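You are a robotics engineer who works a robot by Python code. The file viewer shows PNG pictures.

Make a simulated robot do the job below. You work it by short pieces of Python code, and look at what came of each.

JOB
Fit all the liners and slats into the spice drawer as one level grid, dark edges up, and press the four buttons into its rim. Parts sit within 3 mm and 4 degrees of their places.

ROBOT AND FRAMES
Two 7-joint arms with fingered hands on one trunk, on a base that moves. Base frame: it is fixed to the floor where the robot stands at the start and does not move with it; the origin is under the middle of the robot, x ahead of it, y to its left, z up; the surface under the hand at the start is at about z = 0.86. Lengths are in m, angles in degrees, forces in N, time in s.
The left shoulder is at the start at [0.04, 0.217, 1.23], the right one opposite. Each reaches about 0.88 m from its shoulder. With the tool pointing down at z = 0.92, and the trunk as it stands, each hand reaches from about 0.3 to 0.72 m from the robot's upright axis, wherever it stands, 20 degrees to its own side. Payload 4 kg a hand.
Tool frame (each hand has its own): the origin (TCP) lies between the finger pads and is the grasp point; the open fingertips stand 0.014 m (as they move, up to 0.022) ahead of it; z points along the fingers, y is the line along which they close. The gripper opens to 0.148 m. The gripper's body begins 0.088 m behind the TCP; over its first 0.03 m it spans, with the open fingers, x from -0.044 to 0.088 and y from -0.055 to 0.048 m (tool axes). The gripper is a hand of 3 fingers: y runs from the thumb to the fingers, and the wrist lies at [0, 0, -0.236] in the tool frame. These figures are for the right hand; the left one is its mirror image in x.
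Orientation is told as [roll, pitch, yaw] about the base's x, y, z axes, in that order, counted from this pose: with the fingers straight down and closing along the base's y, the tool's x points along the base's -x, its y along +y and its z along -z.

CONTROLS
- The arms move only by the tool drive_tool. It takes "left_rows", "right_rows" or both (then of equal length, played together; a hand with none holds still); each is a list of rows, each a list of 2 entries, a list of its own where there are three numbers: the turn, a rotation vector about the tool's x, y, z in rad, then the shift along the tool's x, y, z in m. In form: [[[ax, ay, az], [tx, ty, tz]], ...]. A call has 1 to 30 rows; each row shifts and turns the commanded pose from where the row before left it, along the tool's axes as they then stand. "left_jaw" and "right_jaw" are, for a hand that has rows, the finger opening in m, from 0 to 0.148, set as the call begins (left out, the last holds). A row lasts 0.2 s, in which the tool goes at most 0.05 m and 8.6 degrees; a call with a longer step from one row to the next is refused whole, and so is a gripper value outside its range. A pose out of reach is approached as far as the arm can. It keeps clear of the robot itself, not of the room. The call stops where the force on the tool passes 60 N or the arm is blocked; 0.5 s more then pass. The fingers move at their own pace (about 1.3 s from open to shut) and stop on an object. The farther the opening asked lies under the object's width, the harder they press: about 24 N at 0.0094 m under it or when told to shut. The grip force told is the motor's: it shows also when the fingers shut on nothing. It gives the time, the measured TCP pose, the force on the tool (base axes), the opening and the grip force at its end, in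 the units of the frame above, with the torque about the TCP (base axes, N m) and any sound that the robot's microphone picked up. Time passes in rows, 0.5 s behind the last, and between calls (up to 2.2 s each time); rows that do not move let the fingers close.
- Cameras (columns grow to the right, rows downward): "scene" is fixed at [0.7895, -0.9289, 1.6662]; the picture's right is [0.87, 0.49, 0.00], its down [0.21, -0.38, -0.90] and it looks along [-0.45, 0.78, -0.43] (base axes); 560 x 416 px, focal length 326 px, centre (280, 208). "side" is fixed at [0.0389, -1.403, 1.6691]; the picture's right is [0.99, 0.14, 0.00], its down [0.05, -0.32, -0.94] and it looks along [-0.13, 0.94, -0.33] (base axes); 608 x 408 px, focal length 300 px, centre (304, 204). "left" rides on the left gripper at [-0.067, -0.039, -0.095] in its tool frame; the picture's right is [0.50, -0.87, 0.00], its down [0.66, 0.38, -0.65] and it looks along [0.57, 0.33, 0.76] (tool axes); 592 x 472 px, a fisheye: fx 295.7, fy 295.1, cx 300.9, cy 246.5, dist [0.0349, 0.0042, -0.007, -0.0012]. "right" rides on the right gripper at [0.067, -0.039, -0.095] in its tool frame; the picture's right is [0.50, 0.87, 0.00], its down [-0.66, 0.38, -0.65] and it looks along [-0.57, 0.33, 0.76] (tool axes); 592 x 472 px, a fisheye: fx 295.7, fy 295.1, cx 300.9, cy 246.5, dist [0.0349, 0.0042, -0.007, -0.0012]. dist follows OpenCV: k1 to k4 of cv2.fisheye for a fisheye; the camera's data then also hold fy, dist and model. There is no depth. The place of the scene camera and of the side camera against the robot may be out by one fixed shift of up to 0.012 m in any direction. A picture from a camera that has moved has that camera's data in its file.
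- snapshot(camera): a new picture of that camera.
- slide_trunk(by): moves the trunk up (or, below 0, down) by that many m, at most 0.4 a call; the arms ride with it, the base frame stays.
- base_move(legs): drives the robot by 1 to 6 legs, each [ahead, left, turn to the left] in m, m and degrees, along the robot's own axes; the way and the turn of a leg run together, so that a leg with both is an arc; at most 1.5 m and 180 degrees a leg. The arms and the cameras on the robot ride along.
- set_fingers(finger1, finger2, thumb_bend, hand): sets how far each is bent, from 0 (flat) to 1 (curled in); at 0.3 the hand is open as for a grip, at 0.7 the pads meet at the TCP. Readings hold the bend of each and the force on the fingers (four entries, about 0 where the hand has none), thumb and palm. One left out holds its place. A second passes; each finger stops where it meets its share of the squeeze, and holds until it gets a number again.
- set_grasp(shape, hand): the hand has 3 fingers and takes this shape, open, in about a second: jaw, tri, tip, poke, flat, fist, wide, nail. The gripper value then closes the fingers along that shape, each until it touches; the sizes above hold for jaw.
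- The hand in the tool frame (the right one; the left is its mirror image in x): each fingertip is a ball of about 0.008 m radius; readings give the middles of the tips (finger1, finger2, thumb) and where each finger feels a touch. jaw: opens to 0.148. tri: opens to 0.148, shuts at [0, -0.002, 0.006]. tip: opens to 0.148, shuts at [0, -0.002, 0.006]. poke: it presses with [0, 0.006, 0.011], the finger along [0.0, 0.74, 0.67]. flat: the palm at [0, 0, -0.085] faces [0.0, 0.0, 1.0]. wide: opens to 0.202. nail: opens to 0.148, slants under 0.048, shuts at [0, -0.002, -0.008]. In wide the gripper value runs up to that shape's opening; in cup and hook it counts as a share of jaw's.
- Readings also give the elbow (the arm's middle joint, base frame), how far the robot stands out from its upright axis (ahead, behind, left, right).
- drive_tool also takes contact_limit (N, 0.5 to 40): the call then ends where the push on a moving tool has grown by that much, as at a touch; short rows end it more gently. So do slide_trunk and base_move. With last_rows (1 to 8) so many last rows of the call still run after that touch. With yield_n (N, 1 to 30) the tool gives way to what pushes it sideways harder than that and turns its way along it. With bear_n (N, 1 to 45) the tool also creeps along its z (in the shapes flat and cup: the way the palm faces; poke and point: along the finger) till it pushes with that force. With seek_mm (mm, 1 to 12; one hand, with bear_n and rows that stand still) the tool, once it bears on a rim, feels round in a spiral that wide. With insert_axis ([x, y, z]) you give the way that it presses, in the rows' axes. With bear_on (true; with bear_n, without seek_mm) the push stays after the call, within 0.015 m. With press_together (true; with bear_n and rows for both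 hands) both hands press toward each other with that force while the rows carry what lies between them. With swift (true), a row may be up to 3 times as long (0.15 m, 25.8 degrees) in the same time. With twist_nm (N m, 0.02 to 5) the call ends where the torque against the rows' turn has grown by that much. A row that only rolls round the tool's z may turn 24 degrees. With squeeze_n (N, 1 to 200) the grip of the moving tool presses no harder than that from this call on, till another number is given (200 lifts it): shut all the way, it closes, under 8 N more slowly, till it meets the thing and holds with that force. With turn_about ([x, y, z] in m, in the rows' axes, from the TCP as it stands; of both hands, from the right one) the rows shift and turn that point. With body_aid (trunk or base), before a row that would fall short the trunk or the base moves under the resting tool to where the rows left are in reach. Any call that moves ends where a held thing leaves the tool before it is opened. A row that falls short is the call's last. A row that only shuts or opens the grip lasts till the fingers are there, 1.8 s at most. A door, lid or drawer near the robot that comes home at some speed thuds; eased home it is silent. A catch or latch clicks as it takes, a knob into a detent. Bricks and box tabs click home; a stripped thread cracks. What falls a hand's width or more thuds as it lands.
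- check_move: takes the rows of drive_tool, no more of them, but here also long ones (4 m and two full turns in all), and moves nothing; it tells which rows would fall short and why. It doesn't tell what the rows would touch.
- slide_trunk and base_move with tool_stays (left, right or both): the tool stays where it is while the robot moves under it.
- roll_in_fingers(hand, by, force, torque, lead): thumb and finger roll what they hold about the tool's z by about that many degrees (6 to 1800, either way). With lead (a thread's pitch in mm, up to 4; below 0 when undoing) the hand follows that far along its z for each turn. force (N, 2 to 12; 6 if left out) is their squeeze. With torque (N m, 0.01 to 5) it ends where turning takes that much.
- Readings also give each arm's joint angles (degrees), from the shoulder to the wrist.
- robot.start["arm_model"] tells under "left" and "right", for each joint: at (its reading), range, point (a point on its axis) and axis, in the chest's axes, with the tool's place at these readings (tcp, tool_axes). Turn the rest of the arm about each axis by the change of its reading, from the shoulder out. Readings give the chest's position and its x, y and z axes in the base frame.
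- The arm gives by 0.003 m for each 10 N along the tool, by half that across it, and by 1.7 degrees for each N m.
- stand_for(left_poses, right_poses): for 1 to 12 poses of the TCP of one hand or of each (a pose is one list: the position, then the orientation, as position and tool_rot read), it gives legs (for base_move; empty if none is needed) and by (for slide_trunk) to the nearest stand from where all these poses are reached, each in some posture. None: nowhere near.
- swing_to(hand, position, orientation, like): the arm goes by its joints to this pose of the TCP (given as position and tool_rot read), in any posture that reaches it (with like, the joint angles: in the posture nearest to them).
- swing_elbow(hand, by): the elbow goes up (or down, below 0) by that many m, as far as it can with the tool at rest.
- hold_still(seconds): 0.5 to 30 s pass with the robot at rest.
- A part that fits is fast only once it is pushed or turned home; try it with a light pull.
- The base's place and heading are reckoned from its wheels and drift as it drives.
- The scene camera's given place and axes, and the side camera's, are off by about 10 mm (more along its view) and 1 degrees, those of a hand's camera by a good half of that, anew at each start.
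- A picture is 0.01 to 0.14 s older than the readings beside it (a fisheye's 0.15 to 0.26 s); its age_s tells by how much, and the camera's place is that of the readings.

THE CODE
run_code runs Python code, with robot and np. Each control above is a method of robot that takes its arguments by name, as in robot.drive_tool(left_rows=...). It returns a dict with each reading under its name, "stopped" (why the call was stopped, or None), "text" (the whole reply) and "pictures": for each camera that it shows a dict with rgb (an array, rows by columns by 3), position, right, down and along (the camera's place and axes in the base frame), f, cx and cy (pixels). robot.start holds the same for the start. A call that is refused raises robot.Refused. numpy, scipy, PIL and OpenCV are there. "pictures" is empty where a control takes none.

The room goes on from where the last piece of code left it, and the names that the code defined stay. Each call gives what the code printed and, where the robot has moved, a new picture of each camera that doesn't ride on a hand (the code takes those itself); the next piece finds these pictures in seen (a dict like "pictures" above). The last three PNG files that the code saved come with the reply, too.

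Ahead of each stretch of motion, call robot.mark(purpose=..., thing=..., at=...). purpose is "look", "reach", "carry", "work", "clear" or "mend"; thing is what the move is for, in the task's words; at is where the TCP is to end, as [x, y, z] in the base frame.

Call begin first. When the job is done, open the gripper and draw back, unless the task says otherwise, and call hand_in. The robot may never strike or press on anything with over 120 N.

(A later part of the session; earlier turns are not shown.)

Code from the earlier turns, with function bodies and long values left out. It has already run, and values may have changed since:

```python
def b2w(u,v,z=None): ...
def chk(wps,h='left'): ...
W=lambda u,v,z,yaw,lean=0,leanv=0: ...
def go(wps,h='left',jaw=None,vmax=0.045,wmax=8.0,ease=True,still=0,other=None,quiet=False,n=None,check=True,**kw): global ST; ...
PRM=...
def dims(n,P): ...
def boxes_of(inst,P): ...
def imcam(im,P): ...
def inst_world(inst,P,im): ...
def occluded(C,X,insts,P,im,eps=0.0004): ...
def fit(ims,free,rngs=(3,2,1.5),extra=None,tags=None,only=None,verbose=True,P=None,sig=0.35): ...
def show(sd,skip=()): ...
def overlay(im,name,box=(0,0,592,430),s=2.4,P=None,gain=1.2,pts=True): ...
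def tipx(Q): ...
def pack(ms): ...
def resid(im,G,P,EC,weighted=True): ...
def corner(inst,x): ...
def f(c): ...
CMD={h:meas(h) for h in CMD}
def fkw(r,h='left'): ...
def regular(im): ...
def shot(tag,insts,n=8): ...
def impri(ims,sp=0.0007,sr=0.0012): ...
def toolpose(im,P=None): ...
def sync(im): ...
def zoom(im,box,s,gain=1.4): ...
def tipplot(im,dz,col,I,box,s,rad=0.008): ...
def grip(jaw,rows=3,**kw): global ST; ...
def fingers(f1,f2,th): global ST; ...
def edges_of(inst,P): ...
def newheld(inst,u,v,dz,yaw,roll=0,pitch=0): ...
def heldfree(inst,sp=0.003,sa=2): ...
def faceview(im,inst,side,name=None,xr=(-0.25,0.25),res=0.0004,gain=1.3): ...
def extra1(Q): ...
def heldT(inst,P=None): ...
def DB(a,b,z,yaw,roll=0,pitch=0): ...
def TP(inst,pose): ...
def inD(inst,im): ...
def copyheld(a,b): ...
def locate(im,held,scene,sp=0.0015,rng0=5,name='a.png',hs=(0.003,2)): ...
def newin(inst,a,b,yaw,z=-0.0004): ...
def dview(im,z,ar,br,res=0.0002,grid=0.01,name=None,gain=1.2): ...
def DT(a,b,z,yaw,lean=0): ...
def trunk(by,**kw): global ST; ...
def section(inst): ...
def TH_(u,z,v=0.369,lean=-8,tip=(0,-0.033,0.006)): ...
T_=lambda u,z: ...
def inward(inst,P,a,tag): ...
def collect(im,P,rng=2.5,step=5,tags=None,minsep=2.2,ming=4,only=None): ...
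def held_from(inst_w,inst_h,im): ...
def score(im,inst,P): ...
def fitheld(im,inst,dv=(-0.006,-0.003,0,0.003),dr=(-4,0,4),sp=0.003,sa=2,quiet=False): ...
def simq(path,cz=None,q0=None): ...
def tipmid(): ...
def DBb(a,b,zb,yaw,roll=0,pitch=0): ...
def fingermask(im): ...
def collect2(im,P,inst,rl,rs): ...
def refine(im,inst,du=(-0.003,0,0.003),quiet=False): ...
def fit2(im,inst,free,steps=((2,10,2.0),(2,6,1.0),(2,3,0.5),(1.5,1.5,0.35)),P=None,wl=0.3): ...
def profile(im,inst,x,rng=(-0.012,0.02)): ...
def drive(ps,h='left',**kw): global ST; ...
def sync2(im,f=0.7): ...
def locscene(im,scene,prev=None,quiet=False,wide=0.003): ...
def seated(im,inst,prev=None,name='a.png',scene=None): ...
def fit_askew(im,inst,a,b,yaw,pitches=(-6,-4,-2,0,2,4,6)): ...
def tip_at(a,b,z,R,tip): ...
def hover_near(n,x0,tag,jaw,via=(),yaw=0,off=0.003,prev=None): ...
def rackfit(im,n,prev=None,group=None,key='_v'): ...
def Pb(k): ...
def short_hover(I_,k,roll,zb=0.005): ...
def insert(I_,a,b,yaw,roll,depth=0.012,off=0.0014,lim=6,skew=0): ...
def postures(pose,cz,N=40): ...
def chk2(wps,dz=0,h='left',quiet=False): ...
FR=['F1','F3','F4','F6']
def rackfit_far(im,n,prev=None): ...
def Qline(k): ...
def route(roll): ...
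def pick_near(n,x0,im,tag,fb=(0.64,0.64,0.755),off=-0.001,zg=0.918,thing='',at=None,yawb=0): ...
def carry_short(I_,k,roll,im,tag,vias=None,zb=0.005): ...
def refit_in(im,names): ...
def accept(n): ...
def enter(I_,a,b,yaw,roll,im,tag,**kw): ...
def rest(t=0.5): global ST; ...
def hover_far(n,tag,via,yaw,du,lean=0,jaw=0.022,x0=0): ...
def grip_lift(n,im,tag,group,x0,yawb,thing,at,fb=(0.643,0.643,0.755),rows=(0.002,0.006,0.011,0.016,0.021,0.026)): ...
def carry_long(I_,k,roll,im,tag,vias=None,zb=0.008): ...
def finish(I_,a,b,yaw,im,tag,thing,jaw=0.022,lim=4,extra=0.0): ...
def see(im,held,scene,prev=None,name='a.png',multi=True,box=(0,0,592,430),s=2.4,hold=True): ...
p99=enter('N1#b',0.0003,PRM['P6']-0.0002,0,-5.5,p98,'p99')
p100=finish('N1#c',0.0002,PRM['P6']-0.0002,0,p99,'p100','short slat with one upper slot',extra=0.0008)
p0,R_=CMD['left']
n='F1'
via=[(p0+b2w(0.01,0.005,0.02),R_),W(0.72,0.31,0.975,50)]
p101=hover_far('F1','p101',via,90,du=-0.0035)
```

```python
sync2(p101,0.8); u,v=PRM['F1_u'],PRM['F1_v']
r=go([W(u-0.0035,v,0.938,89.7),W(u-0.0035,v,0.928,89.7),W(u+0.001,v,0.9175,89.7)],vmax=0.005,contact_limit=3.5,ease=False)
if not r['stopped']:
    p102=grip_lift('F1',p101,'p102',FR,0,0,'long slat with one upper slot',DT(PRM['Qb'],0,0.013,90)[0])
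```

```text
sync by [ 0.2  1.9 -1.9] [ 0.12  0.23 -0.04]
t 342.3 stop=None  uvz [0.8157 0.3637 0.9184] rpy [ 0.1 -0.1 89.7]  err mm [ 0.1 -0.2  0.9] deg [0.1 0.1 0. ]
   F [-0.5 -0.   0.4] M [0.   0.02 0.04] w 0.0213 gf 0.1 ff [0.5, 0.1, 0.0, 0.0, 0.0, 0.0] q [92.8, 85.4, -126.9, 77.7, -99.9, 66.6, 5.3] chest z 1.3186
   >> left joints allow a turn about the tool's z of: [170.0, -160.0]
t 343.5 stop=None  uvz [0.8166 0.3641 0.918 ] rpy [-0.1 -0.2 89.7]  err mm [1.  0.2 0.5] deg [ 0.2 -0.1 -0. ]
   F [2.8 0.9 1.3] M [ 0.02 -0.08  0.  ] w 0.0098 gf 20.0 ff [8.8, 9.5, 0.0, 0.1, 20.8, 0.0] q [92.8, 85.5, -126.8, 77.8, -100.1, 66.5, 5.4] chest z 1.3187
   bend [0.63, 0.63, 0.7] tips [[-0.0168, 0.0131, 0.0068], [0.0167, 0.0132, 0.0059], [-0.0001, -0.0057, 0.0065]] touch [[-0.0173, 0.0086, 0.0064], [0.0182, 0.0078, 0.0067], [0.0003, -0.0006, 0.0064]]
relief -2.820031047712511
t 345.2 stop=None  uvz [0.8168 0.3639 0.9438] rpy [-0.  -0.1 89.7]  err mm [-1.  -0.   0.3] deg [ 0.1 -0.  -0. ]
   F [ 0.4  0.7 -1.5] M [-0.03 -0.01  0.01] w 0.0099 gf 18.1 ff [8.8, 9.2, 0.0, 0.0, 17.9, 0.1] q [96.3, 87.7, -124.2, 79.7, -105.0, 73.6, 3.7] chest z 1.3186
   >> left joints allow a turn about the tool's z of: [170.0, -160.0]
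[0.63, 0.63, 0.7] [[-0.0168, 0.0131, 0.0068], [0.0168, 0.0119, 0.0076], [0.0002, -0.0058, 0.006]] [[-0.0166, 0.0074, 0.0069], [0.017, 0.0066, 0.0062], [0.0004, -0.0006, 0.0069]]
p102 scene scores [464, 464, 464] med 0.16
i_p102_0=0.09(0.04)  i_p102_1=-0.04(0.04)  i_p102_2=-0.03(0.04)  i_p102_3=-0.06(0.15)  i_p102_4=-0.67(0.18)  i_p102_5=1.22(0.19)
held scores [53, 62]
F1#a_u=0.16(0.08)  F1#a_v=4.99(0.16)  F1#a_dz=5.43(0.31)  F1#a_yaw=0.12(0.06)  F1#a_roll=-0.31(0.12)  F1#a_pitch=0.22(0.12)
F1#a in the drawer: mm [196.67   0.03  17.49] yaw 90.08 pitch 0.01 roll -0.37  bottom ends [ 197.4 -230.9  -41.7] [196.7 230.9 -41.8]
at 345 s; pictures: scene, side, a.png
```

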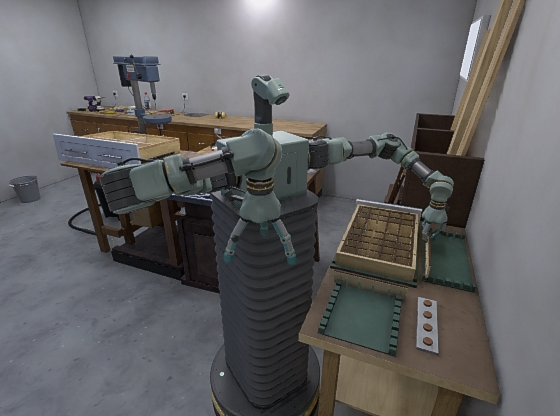

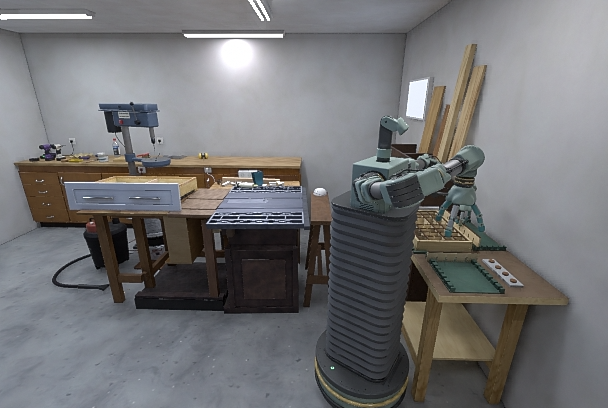

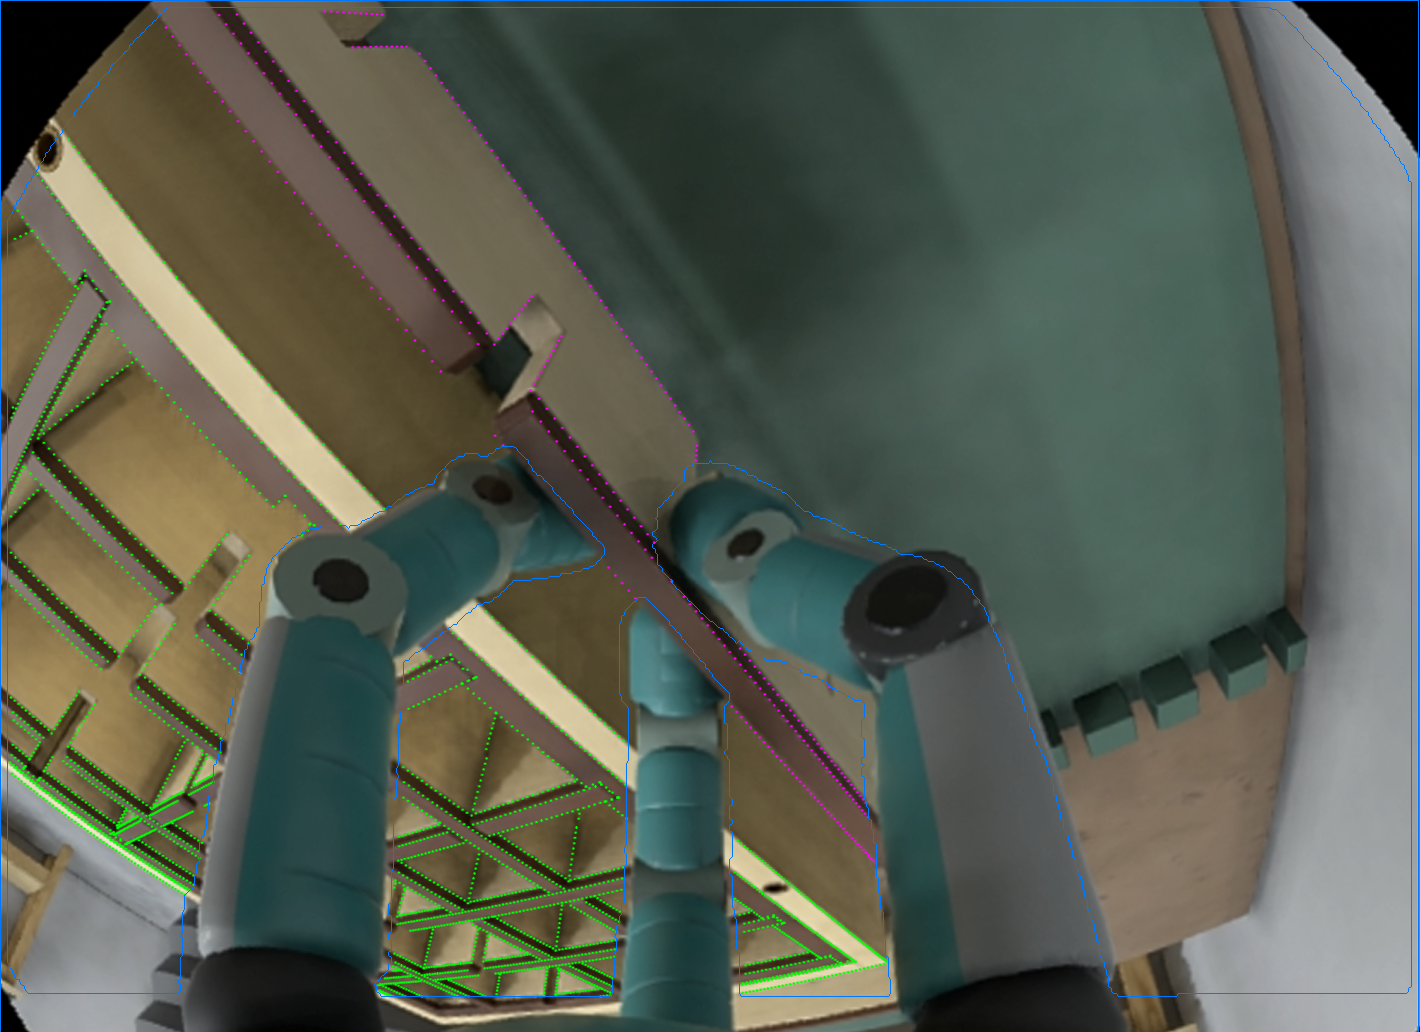

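```python
p103=carry_long('F1#a','Qb',-5.5,p102,'p103'); print(Qline('Qb'))
```

```text
sync by [-0.7 -0.1  0.8] [ 0.12 -0.04 -0.03]
t 347.9 stop=None  uvz [0.5839 0.3638 0.9948] rpy [-5.2 -0.1 89.6]  err mm [ 0.9 -1.   0. ] deg [-0.13 -0.01 -0.04]
   F [-0.2 -0.1 -0.6] M [-0.01  0.01  0.04] w 0.0099 gf 17.2 ff [8.8, 9.1, 0.0, 0.1, 17.7, 0.1] q [92.9, 127.7, -111.4, 134.8, -134.6, 88.0, 17.7] chest z 1.3173
   >> left joints allow a turn about the tool's z of: [280.0, -190.0]
p103 scene scores [587, 587] med 0.17
i_p103_0=0.14(0.03)  i_p103_1=-0.10(0.03)  i_p103_2=-0.03(0.02)  i_p103_3=-0.07(0.08)  i_p103_4=0.79(0.08)  i_p103_5=1.58(0.05)
held scores [63, 63]
F1#b_u=-0.05(0.09)  F1#b_v=5.06(0.21)  F1#b_dz=4.26(0.40)  F1#b_yaw=0.26(0.07)  F1#b_roll=0.37(0.19)  F1#b_pitch=-0.14(0.14)
F1#b in the drawer: mm [-36.75   0.1   66.46] yaw 90.12 pitch -0.40 roll -4.98  bottom ends [ -31.1 -230.4    5.8] [-32.1 231.4   9.1]
[0.63, 0.63, 0.7] [[-0.016, 0.0134, 0.0065], [0.0169, 0.0114, 0.0055], [0.0002, -0.0058, 0.006]]
(np.float64(-0.033372977705830364), np.float64(0.04680084332816804))
at 348 s; pictures: scene, side, a.png
```

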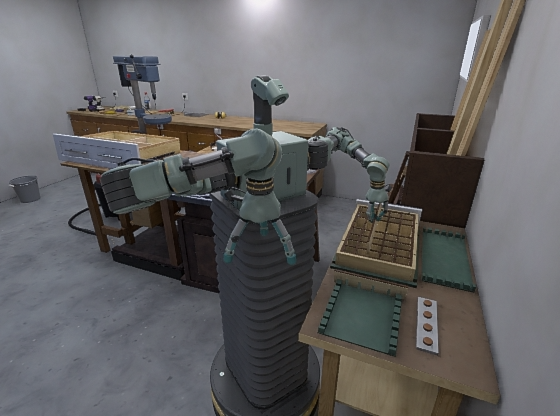

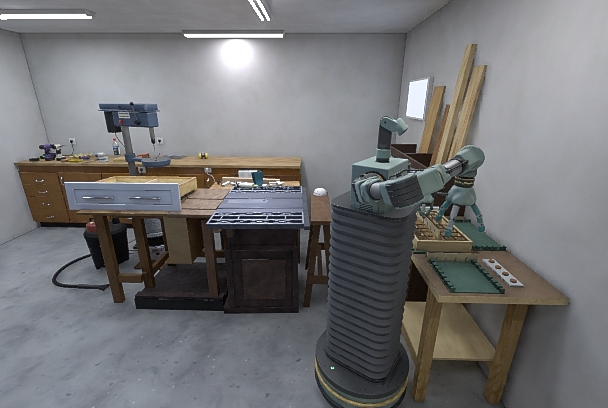

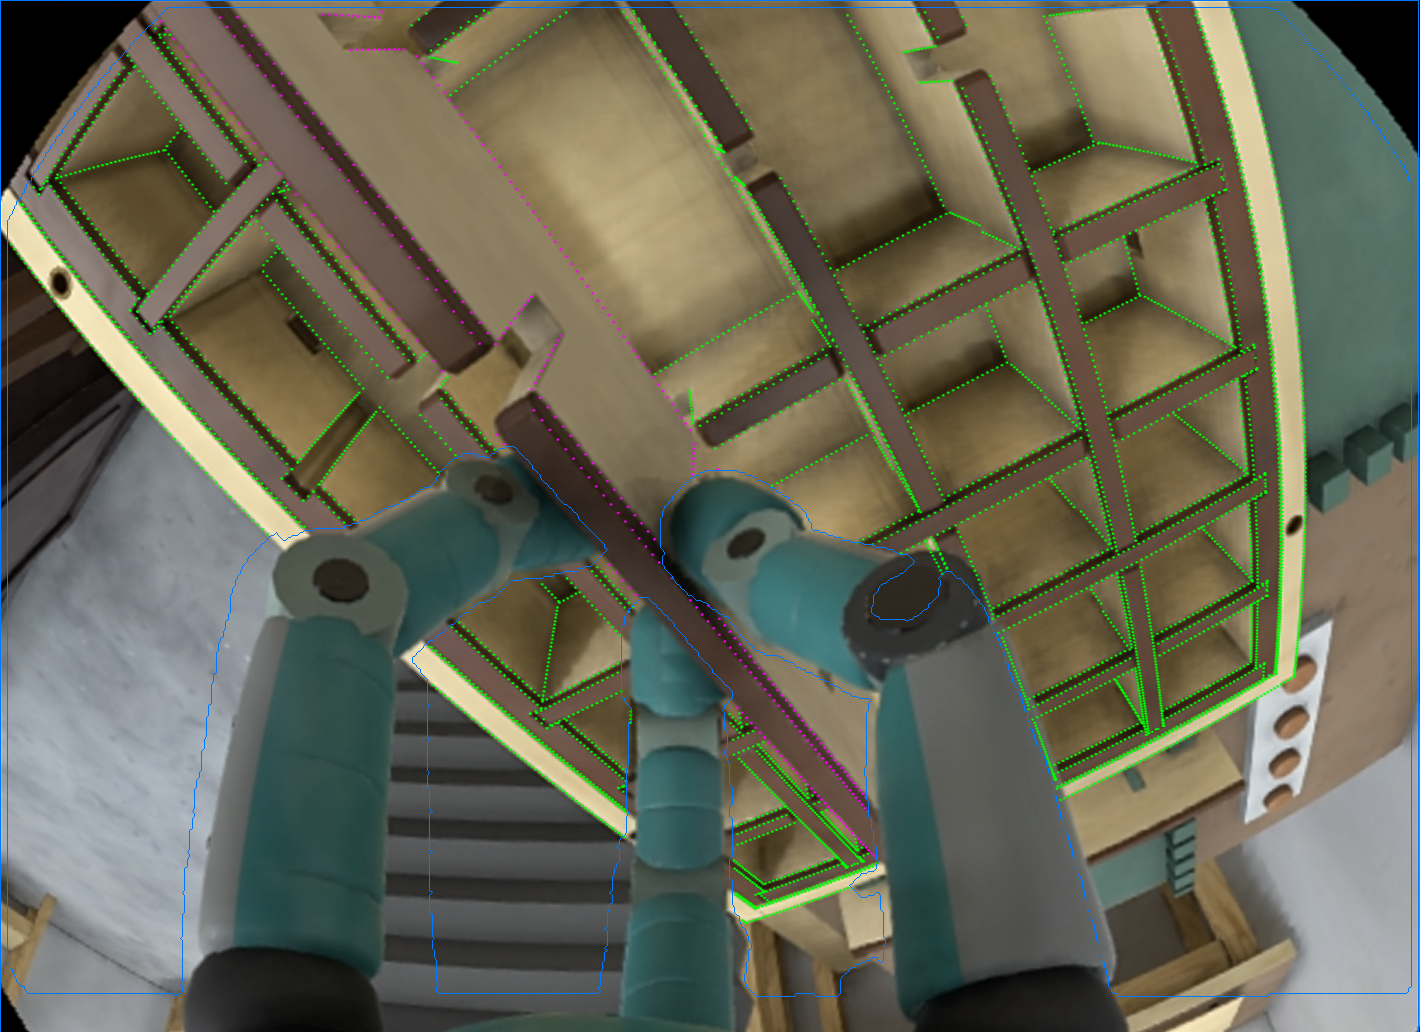

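```python
for k in ['u','v','dz','yaw','roll','pitch']:
    PRM['F1#b_'+k]=0.5*(PRM['F1#b_'+k]+PRM['F1#a_'+k])
inD('F1#b',p103)
aq,sk=Qline('Qb')
p104=enter('F1#b',aq,-0.0002,90,-5.5,p103,'p104',off=0.0015,skew=sk,lim=5)
```

```text
F1#b in the drawer: mm [-36.76   0.21  67.04] yaw 90.04 pitch -0.23 roll -5.32  bottom ends [ -31.1 -230.5    7.2] [-31.4 231.4   9. ]
sync by [0.7 0.5 0.6] [ 0.05 -0.15 -0.08]
t 350.7 stop=None  uvz [0.5844 0.3633 0.9734] rpy [-1.3  0.1 89.6]  err mm [-1.1 -1.6 -1.9] deg [-0.15  0.11  0.05]
   F [ 0.5  0.  -1.1] M [0. 0. 0.] w 0.0099 gf 18.2 ff [8.6, 9.2, 0.1, 0.1, 18.0, 0.1] q [96.3, 124.6, -118.1, 130.3, -134.9, 88.2, 17.0] chest z 1.3254
   >> left joints allow a turn about the tool's z of: [290.0, -190.0]
p104 scene scores [679, 677, 676] med 0.19
i_p104_0=0.23(0.02)  i_p104_1=-0.56(0.03)  i_p104_2=-0.06(0.02)  i_p104_3=-0.05(0.06)  i_p104_4=0.63(0.06)  i_p104_5=3.02(0.05)
held scores [62, 47]
F1#c_u=0.06(0.08)  F1#c_v=4.75(0.21)  F1#c_dz=4.77(0.41)  F1#c_yaw=0.07(0.05)  F1#c_roll=0.10(0.24)  F1#c_pitch=0.16(0.10)
F1#c in the drawer: mm [-35.21   0.31  47.84] yaw 89.90 pitch 0.02 roll -1.77  bottom ends [ -33.8 -230.6  -11.3] [-33.  231.2 -11.4]
[0.63, 0.63, 0.7] [[-0.0174, 0.0119, 0.0057], [0.0169, 0.0114, 0.0055], [0.0002, -0.0058, 0.006]]
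at 351 s; pictures: scene, side, a.png
```

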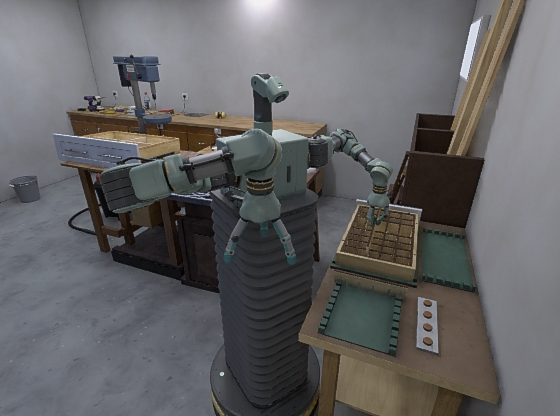

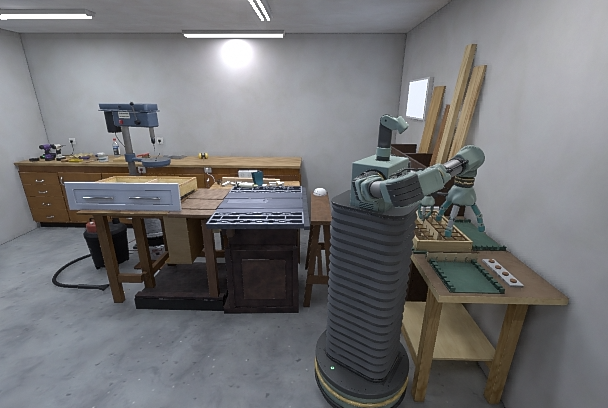

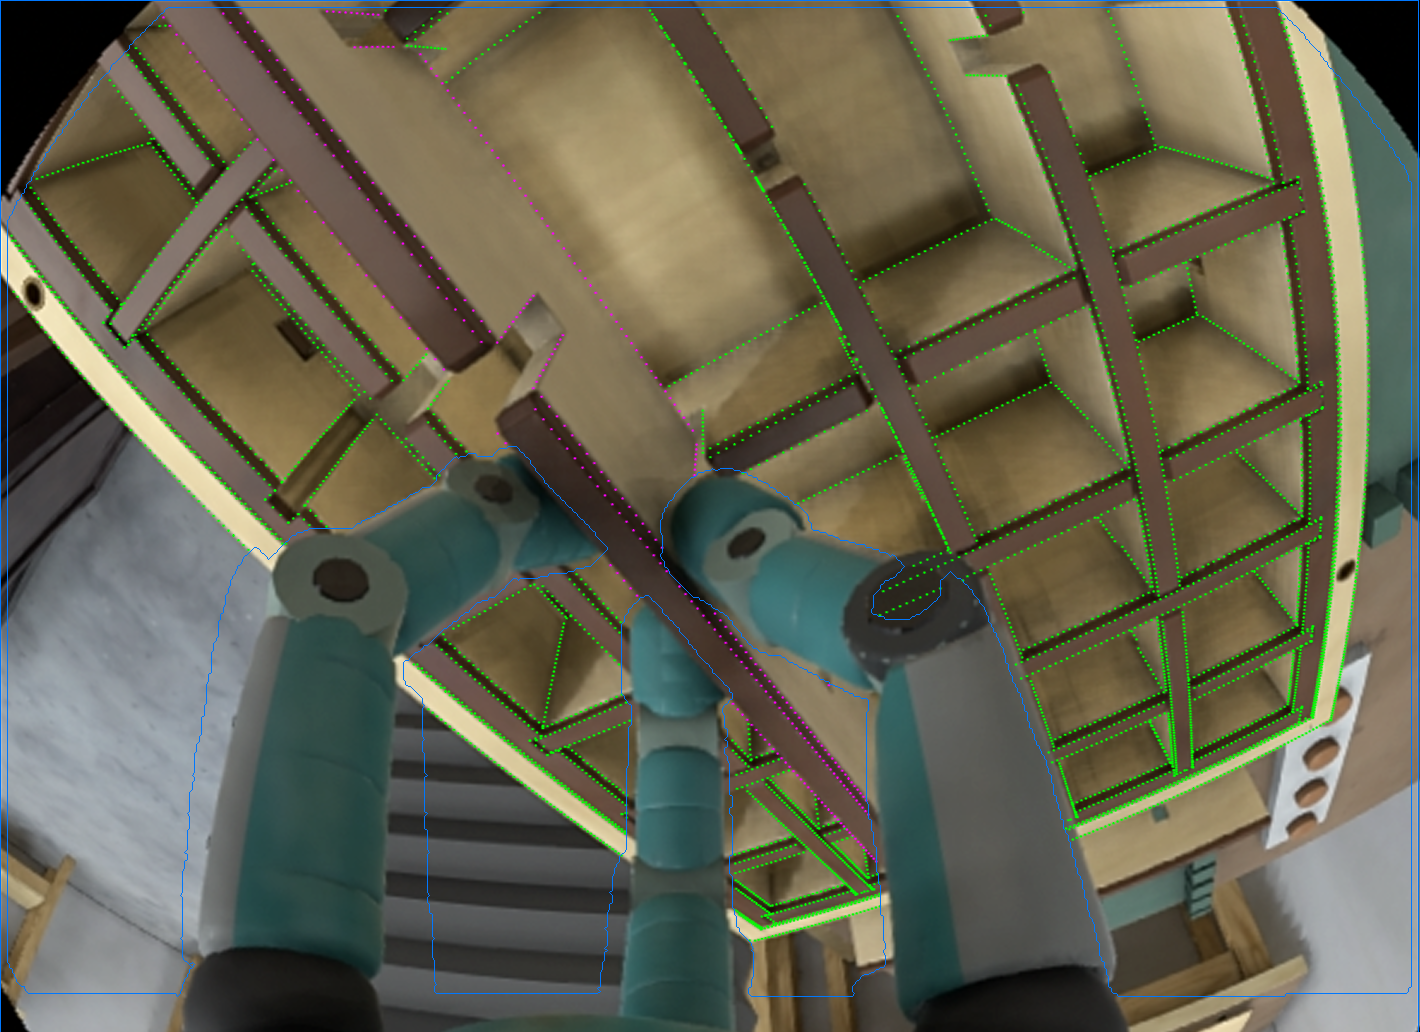

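```python
p105=finish('F1#c',aq,-0.0002,90.0,p104,'p105','long slat with one upper slot',extra=0.0008)
```

```text
sync by [-0.5  0.4  0.5] [ 0.07 -0.33 -0.02]
t 352.4 stop=None  uvz [0.5862 0.3627 0.9477] rpy [ 0.   0.1 89.6]  err mm [-0.3 -2.2 -0.9] deg [-0.26  0.1  -0.02]
   F [-0.7  0.3 -0.4] M [-0.06 -0.02  0.  ] w 0.0099 gf 19.0 ff [8.7, 9.4, 0.0, 0.0, 19.5, 0.1] q [98.1, 122.3, -124.4, 127.1, -135.3, 84.3, 18.8] chest z 1.3254
   >> left joints allow a turn about the tool's z of: [290.0, -180.0]
t 354.5 stop=None  uvz [0.5845 0.3636 0.9478] rpy [ 0.3  0.  89.6]  err mm [-2.  -1.3 -0.8] deg [-0.16  0.4  -0.02]
   F [-2.4  0.6  1.6] M [-0.    0.08  0.02] w 0.022 gf 0.1 ff [2.2, 1.6, 0.0, 0.0, 1.0, 0.0] q [98.1, 122.1, -124.5, 127.0, -135.2, 84.5, 18.8] chest z 1.3245
   >> left joints allow a turn about the tool's z of: [290.0, -180.0]
   tips [[-0.0166, 0.0107, 0.0069], [0.017, 0.0106, 0.0056], [-0.0009, -0.019, 0.006]] touch [[-0.0182, 0.0055, 0.0148], [0.0177, 0.0056, 0.0148], [0.0038, -0.0213, 0.0155]] mean F [-1.01 -0.04  0.76]
p105 scene scores [715, 714, 714] med 0.21
i_p105_0=0.11(0.02)  i_p105_1=-0.05(0.02)  i_p105_2=-0.07(0.02)  i_p105_3=0.93(0.04)  i_p105_4=1.14(0.04)  i_p105_5=1.27(0.04)
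[92, 91, 82, 68, 67]
F1@ in the drawer: mm [-34.16  -0.95  -4.31] yaw 90.11 pitch 0.28 roll 0.34  bottom ends [ -34.1 -232.2  -62.4] [-34.9 229.7 -64.7]
at 355 s; pictures: scene, side, a.png
```

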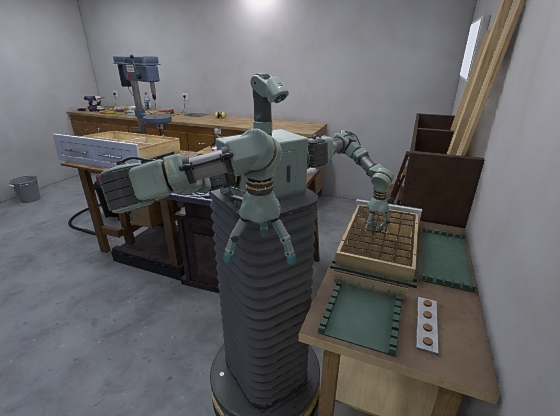

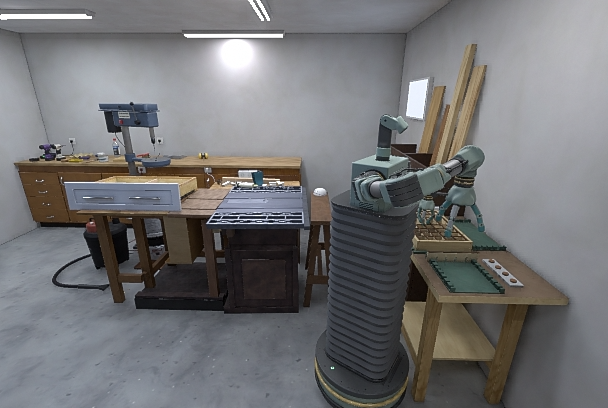

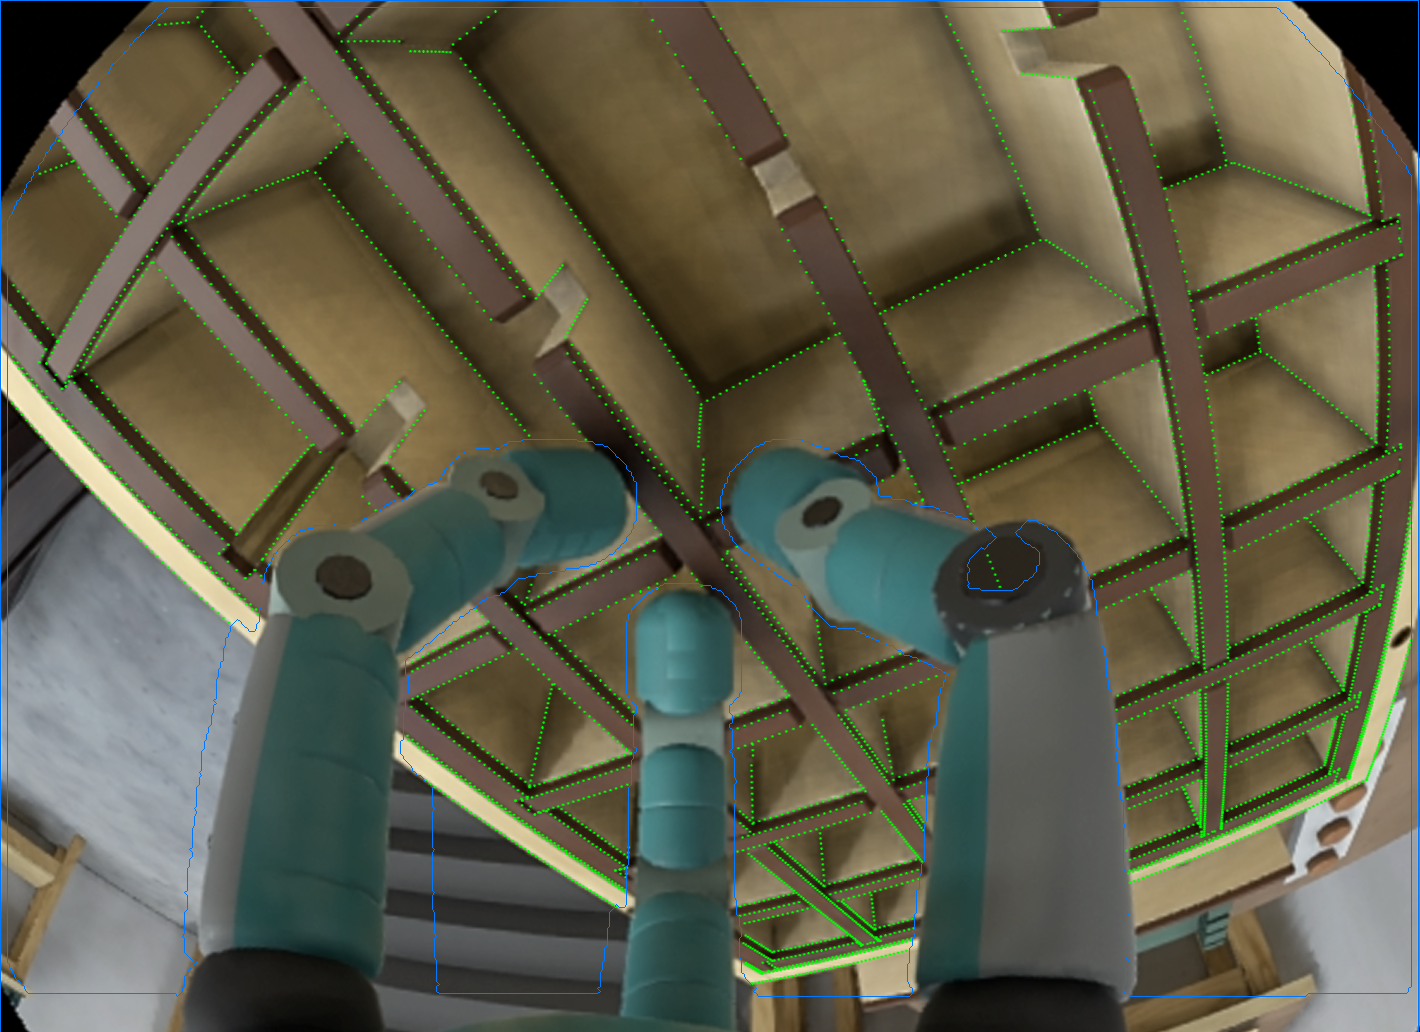

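```python
newin('F1@',aq,-0.0002,90); accept('F1@'); refit_in(p105,['F1@']); sync2(p105,0.4)
p0,R_=CMD['left']; n='N8'
via=[(p0+b2w(0.004,0,0.022),R_),W(0.625,0.27,0.985,62),W(0.640,0.165,0.985,35),W(0.628,0.07,0.978,10)]
robot.mark(purpose='reach',thing='short slat with only lower slots',at=[float(x) for x in b2w(PRM[n+'_u'],PRM[n+'_v'],0.918)])
p106=hover_near(n,0.0,'p106',0.022,via=via,off=0.0035)
```

```text
p105 1171 median |r| 0.21 px
F1@ a-33.6 b-0.6 y-0.03
sync by [-0.2 -0.  -0.3] [-0.02  0.14 -0.02]
t 358.1 stop=None  uvz [0.6128 0.0088 0.9461] rpy [-0.2 -0.1 -0.3]  err mm [-0.4 -2.2 -0.9] deg [-0.2  -0.1  -0.15]
   F [-0.5  0.3  0.3] M [-0.02 -0.03  0.02] w 0.0219 gf 0.0 ff [0.0, 0.1, 0.0, 0.0, 0.1, 0.0] q [86.8, 51.9, -119.7, 127.9, -135.1, 78.3, 3.0] chest z 1.3338
   >> left joints allow a turn about the tool's z of: [190.0, -210.0]
p106 scene scores [384, 384, 383] med 0.15
i_p106_0=0.14(0.03)  i_p106_1=-0.01(0.04)  i_p106_2=0.05(0.05)  i_p106_3=0.47(0.24)  i_p106_4=-0.70(0.07)  i_p106_5=1.09(0.12)
N8 7.3 roll 4.2;
[[-0.0163, 0.0097, 0.0059], [0.0159, 0.0085, 0.0065], [-0.0009, -0.019, 0.006]]
at 358 s; pictures: scene, side, a.png
```

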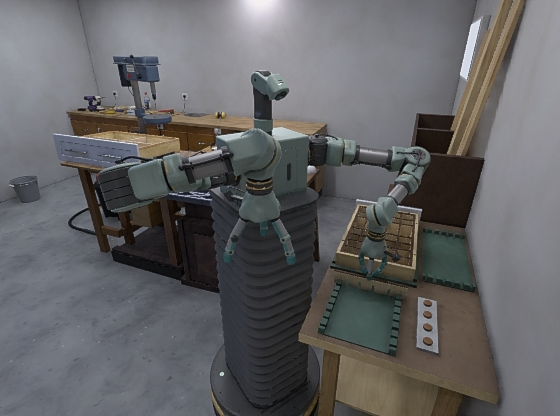

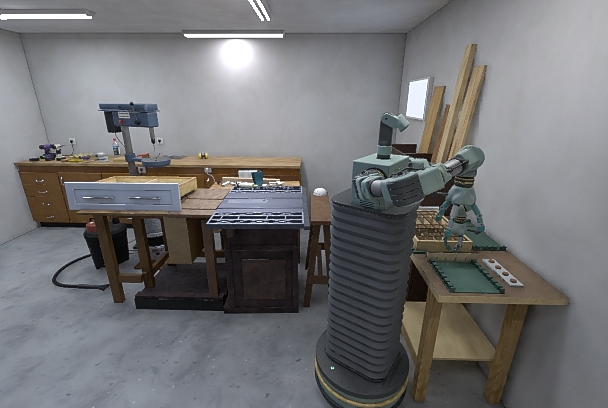

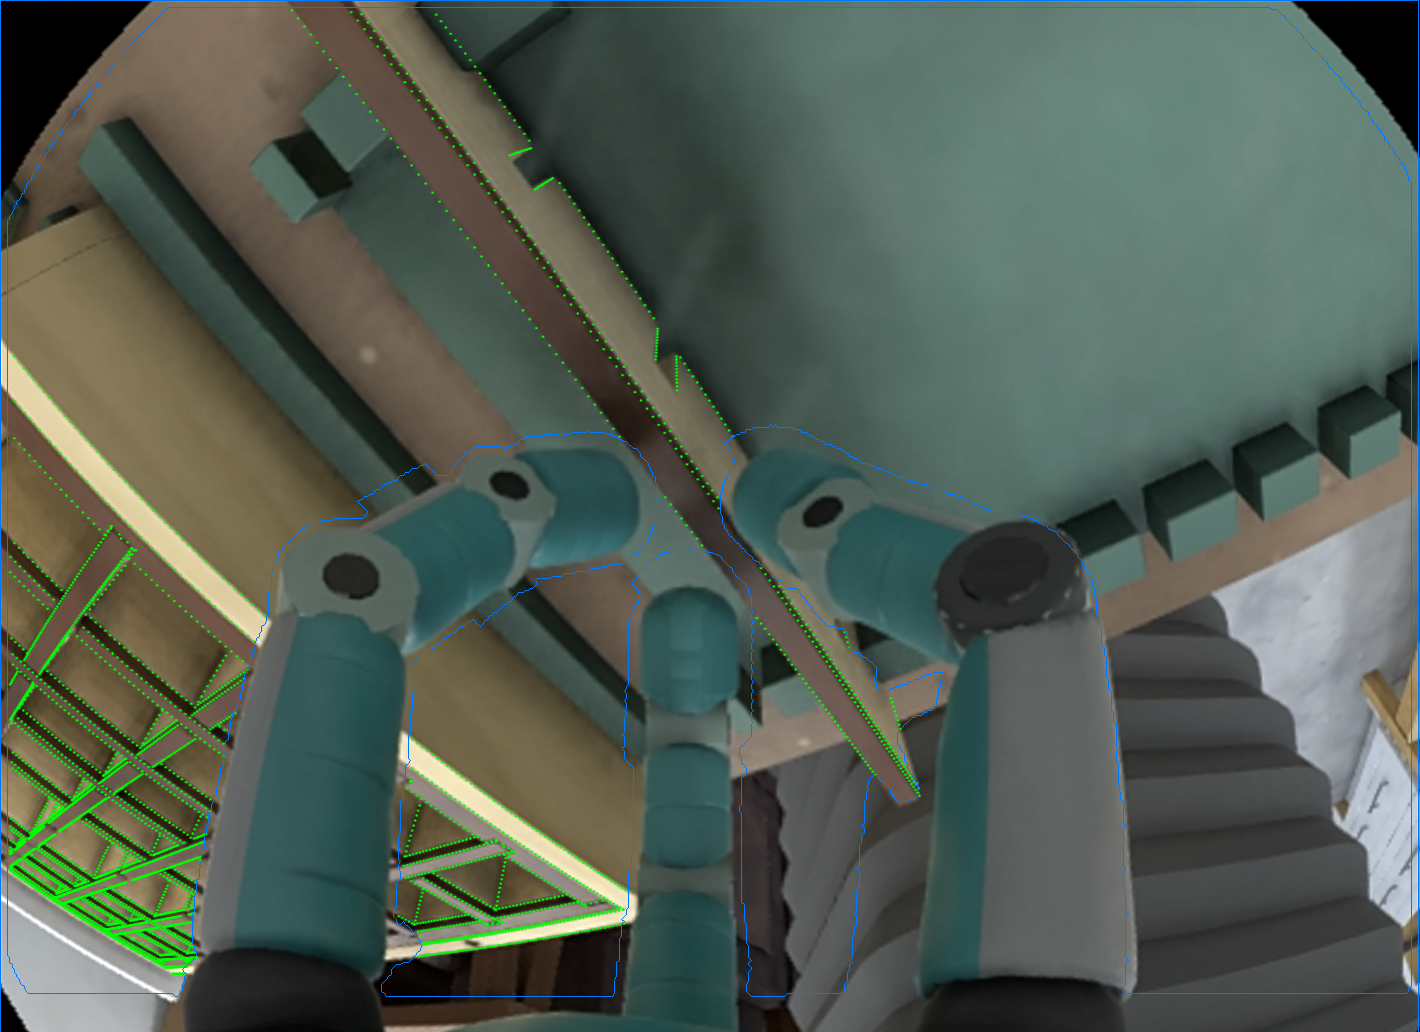

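```python
at=DT(0,PRM['P3'],0.013,0)[0]
p107=pick_near('N8',0.0,p106,'p107',fb=(0.643,0.643,0.755),off=0.002,zg=0.918,thing='short slat with only lower slots',at=at,yawb=0)
```

```text
sync by [ 0.7 -2.2 -0.2] [-0.06 -0.04 -0.05]
t 359.7 stop=None  uvz [0.614  0.0094 0.9171] rpy [-0.1  0.2 -0.2]  err mm [ 0.8  0.1 -0.9] deg [-0.1   0.2  -0.05]
   F [0.5 0.6 0. ] M [0.01 0.02 0.  ] w 0.0219 gf 0.1 ff [0.2, 0.1, 0.0, 0.0, 0.1, 0.0] q [82.7, 50.9, -120.1, 125.1, -137.8, 75.9, 4.1] chest z 1.3334
   >> left joints allow a turn about the tool's z of: [190.0, -200.0]
t 360.8 stop=None  uvz [0.6129 0.0087 0.9177] rpy [-0.1  0.2 -0.3]  err mm [-0.3 -0.5 -0.3] deg [-0.1   0.2  -0.15]
   F [-0.2 -1.5  1.5] M [-0.02  0.02  0.01] w 0.0097 gf 20.0 ff [9.4, 9.4, 0.1, 0.0, 20.5, 0.0] q [82.7, 50.9, -120.0, 125.2, -137.7, 75.9, 4.1] chest z 1.3334
   bend [0.63, 0.63, 0.7] tips [[-0.0168, 0.0137, 0.0068], [0.0153, 0.014, 0.0069], [0.0002, -0.0043, 0.0058]] touch [[-0.0175, 0.0092, 0.0057], [0.0161, 0.0097, 0.0057], [0.0001, 0.0006, 0.0049]]
relief -1.4891360128941684
t 363.3 stop=None  uvz [0.613  0.0091 0.9952] rpy [-0.1  0.2 -0.3]  err mm [-0.2  1.  -0.8] deg [-0.1   0.2  -0.15]
   F [ 0.3 -0.  -1.1] M [ 0.   -0.05 -0.01] w 0.009 gf 20.8 ff [10.5, 10.3, 0.0, 0.0, 20.7, 0.0] q [92.9, 53.9, -116.9, 131.9, -129.9, 83.7, 0.0] chest z 1.3334
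   >> left joints allow a turn about the tool's z of: [180.0, -210.0]
[0.63, 0.62, 0.71] [[-0.0168, 0.0137, 0.0068], [0.0174, 0.0136, 0.0072], [0.0003, -0.0032, 0.0043]] [[-0.0178, 0.0087, 0.006], [0.0177, 0.0095, 0.0059], [-0.0006, 0.0011, 0.0043]]
p107 scene scores [342, 342] med 0.11
i_p107_0=-0.02(0.04)  i_p107_1=-0.25(0.06)  i_p107_2=0.15(0.06)  i_p107_3=0.33(0.34)  i_p107_4=-0.75(0.19)  i_p107_5=-0.17(0.24)
held scores [75, 78]
N8#a_u=0.59(0.12)  N8#a_v=7.26(0.11)  N8#a_dz=7.76(0.20)  N8#a_yaw=-0.18(0.09)  N8#a_roll=-5.74(0.13)  N8#a_pitch=-0.89(0.18)
N8#a in the drawer: mm [   0.84 -349.96   69.45] yaw -0.03 pitch -0.94 roll -5.95  bottom ends [-129.7 -356.     8.4] [ 133.3 -356.2   12.7]
at 363 s; pictures: scene, side, a.png
```

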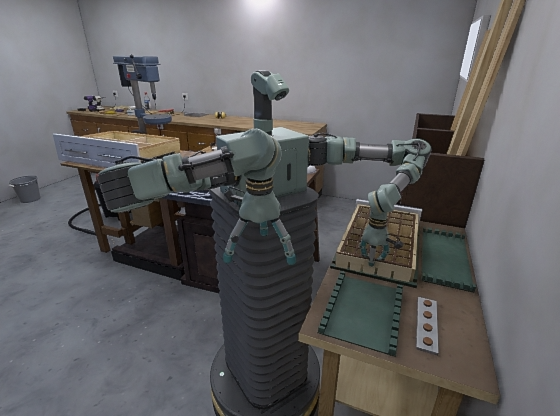

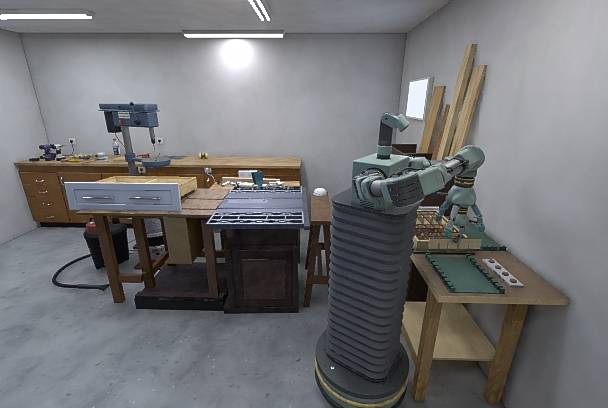

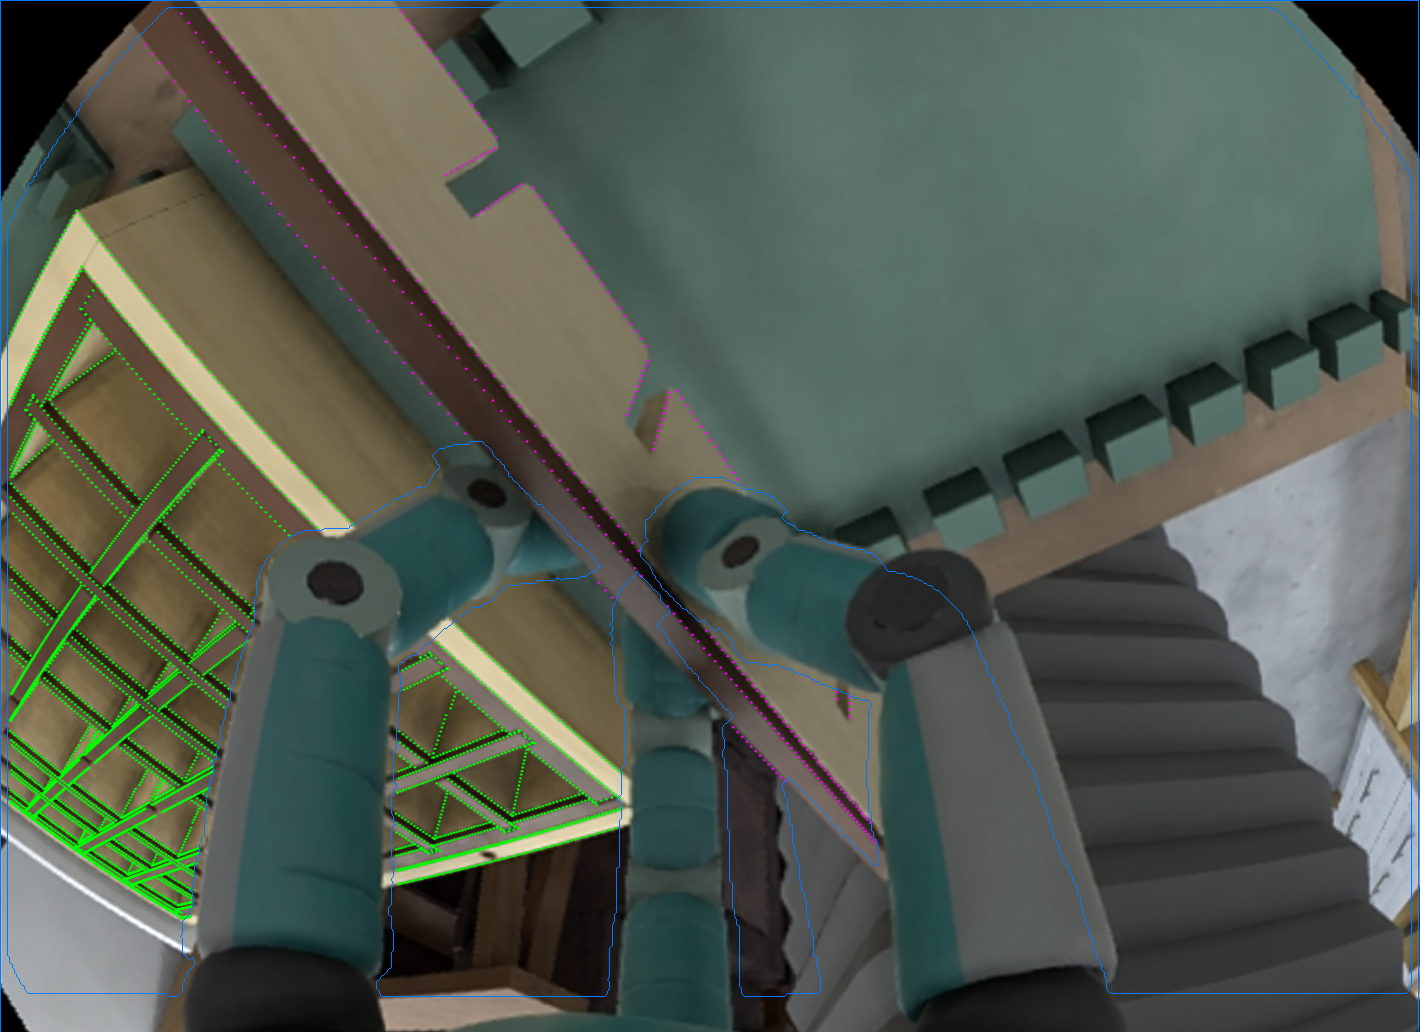

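```python
I_='N8#a'
vias=[TP(I_,DBb(0.006,-0.32,0.02,0,roll=-5.5)),TP(I_,DBb(0.028,-0.20,0.022,0,roll=-5.5)),TP(I_,DBb(0.006,PRM['P3']-0.035,0.018,0,roll=-5.5))]
p108=carry_short('N8#a','P3',-5.5,p107,'p108',vias=vias,zb=0.008)
```

```text
sync by [ 0.1 -0.2 -0.9] [-0.13 -0.03 -0.01]
t 366.8 stop=None  uvz [0.6149 0.4097 0.9919] rpy [ 0.4  1.1 -0.1]  err mm [-0.1  1.8 -0. ] deg [0.16 0.21 0.02]
   F [ 0.1 -0.3 -0.9] M [ 0.01 -0.   -0.01] w 0.0091 gf 21.2 ff [10.5, 10.4, 0.0, 0.0, 20.9, 0.0] q [96.7, 123.4, -111.9, 119.1, -129.5, 94.1, -86.8] chest z 1.3263
   >> left joints allow a turn about the tool's z of: [100.0, -290.0]
p108 scene scores [575, 575] med 0.27
i_p108_0=-0.03(0.03)  i_p108_1=-0.13(0.04)  i_p108_2=-0.05(0.02)  i_p108_3=1.22(0.07)  i_p108_4=-1.43(0.08)  i_p108_5=1.30(0.06)
held scores [81, 81]
N8#b_u=0.89(0.11)  N8#b_v=7.35(0.13)  N8#b_dz=7.89(0.24)  N8#b_yaw=-0.28(0.08)  N8#b_roll=-6.23(0.17)  N8#b_pitch=-1.06(0.15)
N8#b in the drawer: mm [ 1.75 49.97 68.45] yaw -0.17 pitch -0.10 roll -5.82  bottom ends [-129.7   44.3    9.3] [133.4  43.6   9.8]
[0.63, 0.62, 0.71] [[-0.0168, 0.0137, 0.0068], [0.0174, 0.0136, 0.0072], [0.0003, -0.0032, 0.0043]]
at 367 s; pictures: scene, side, a.png
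```

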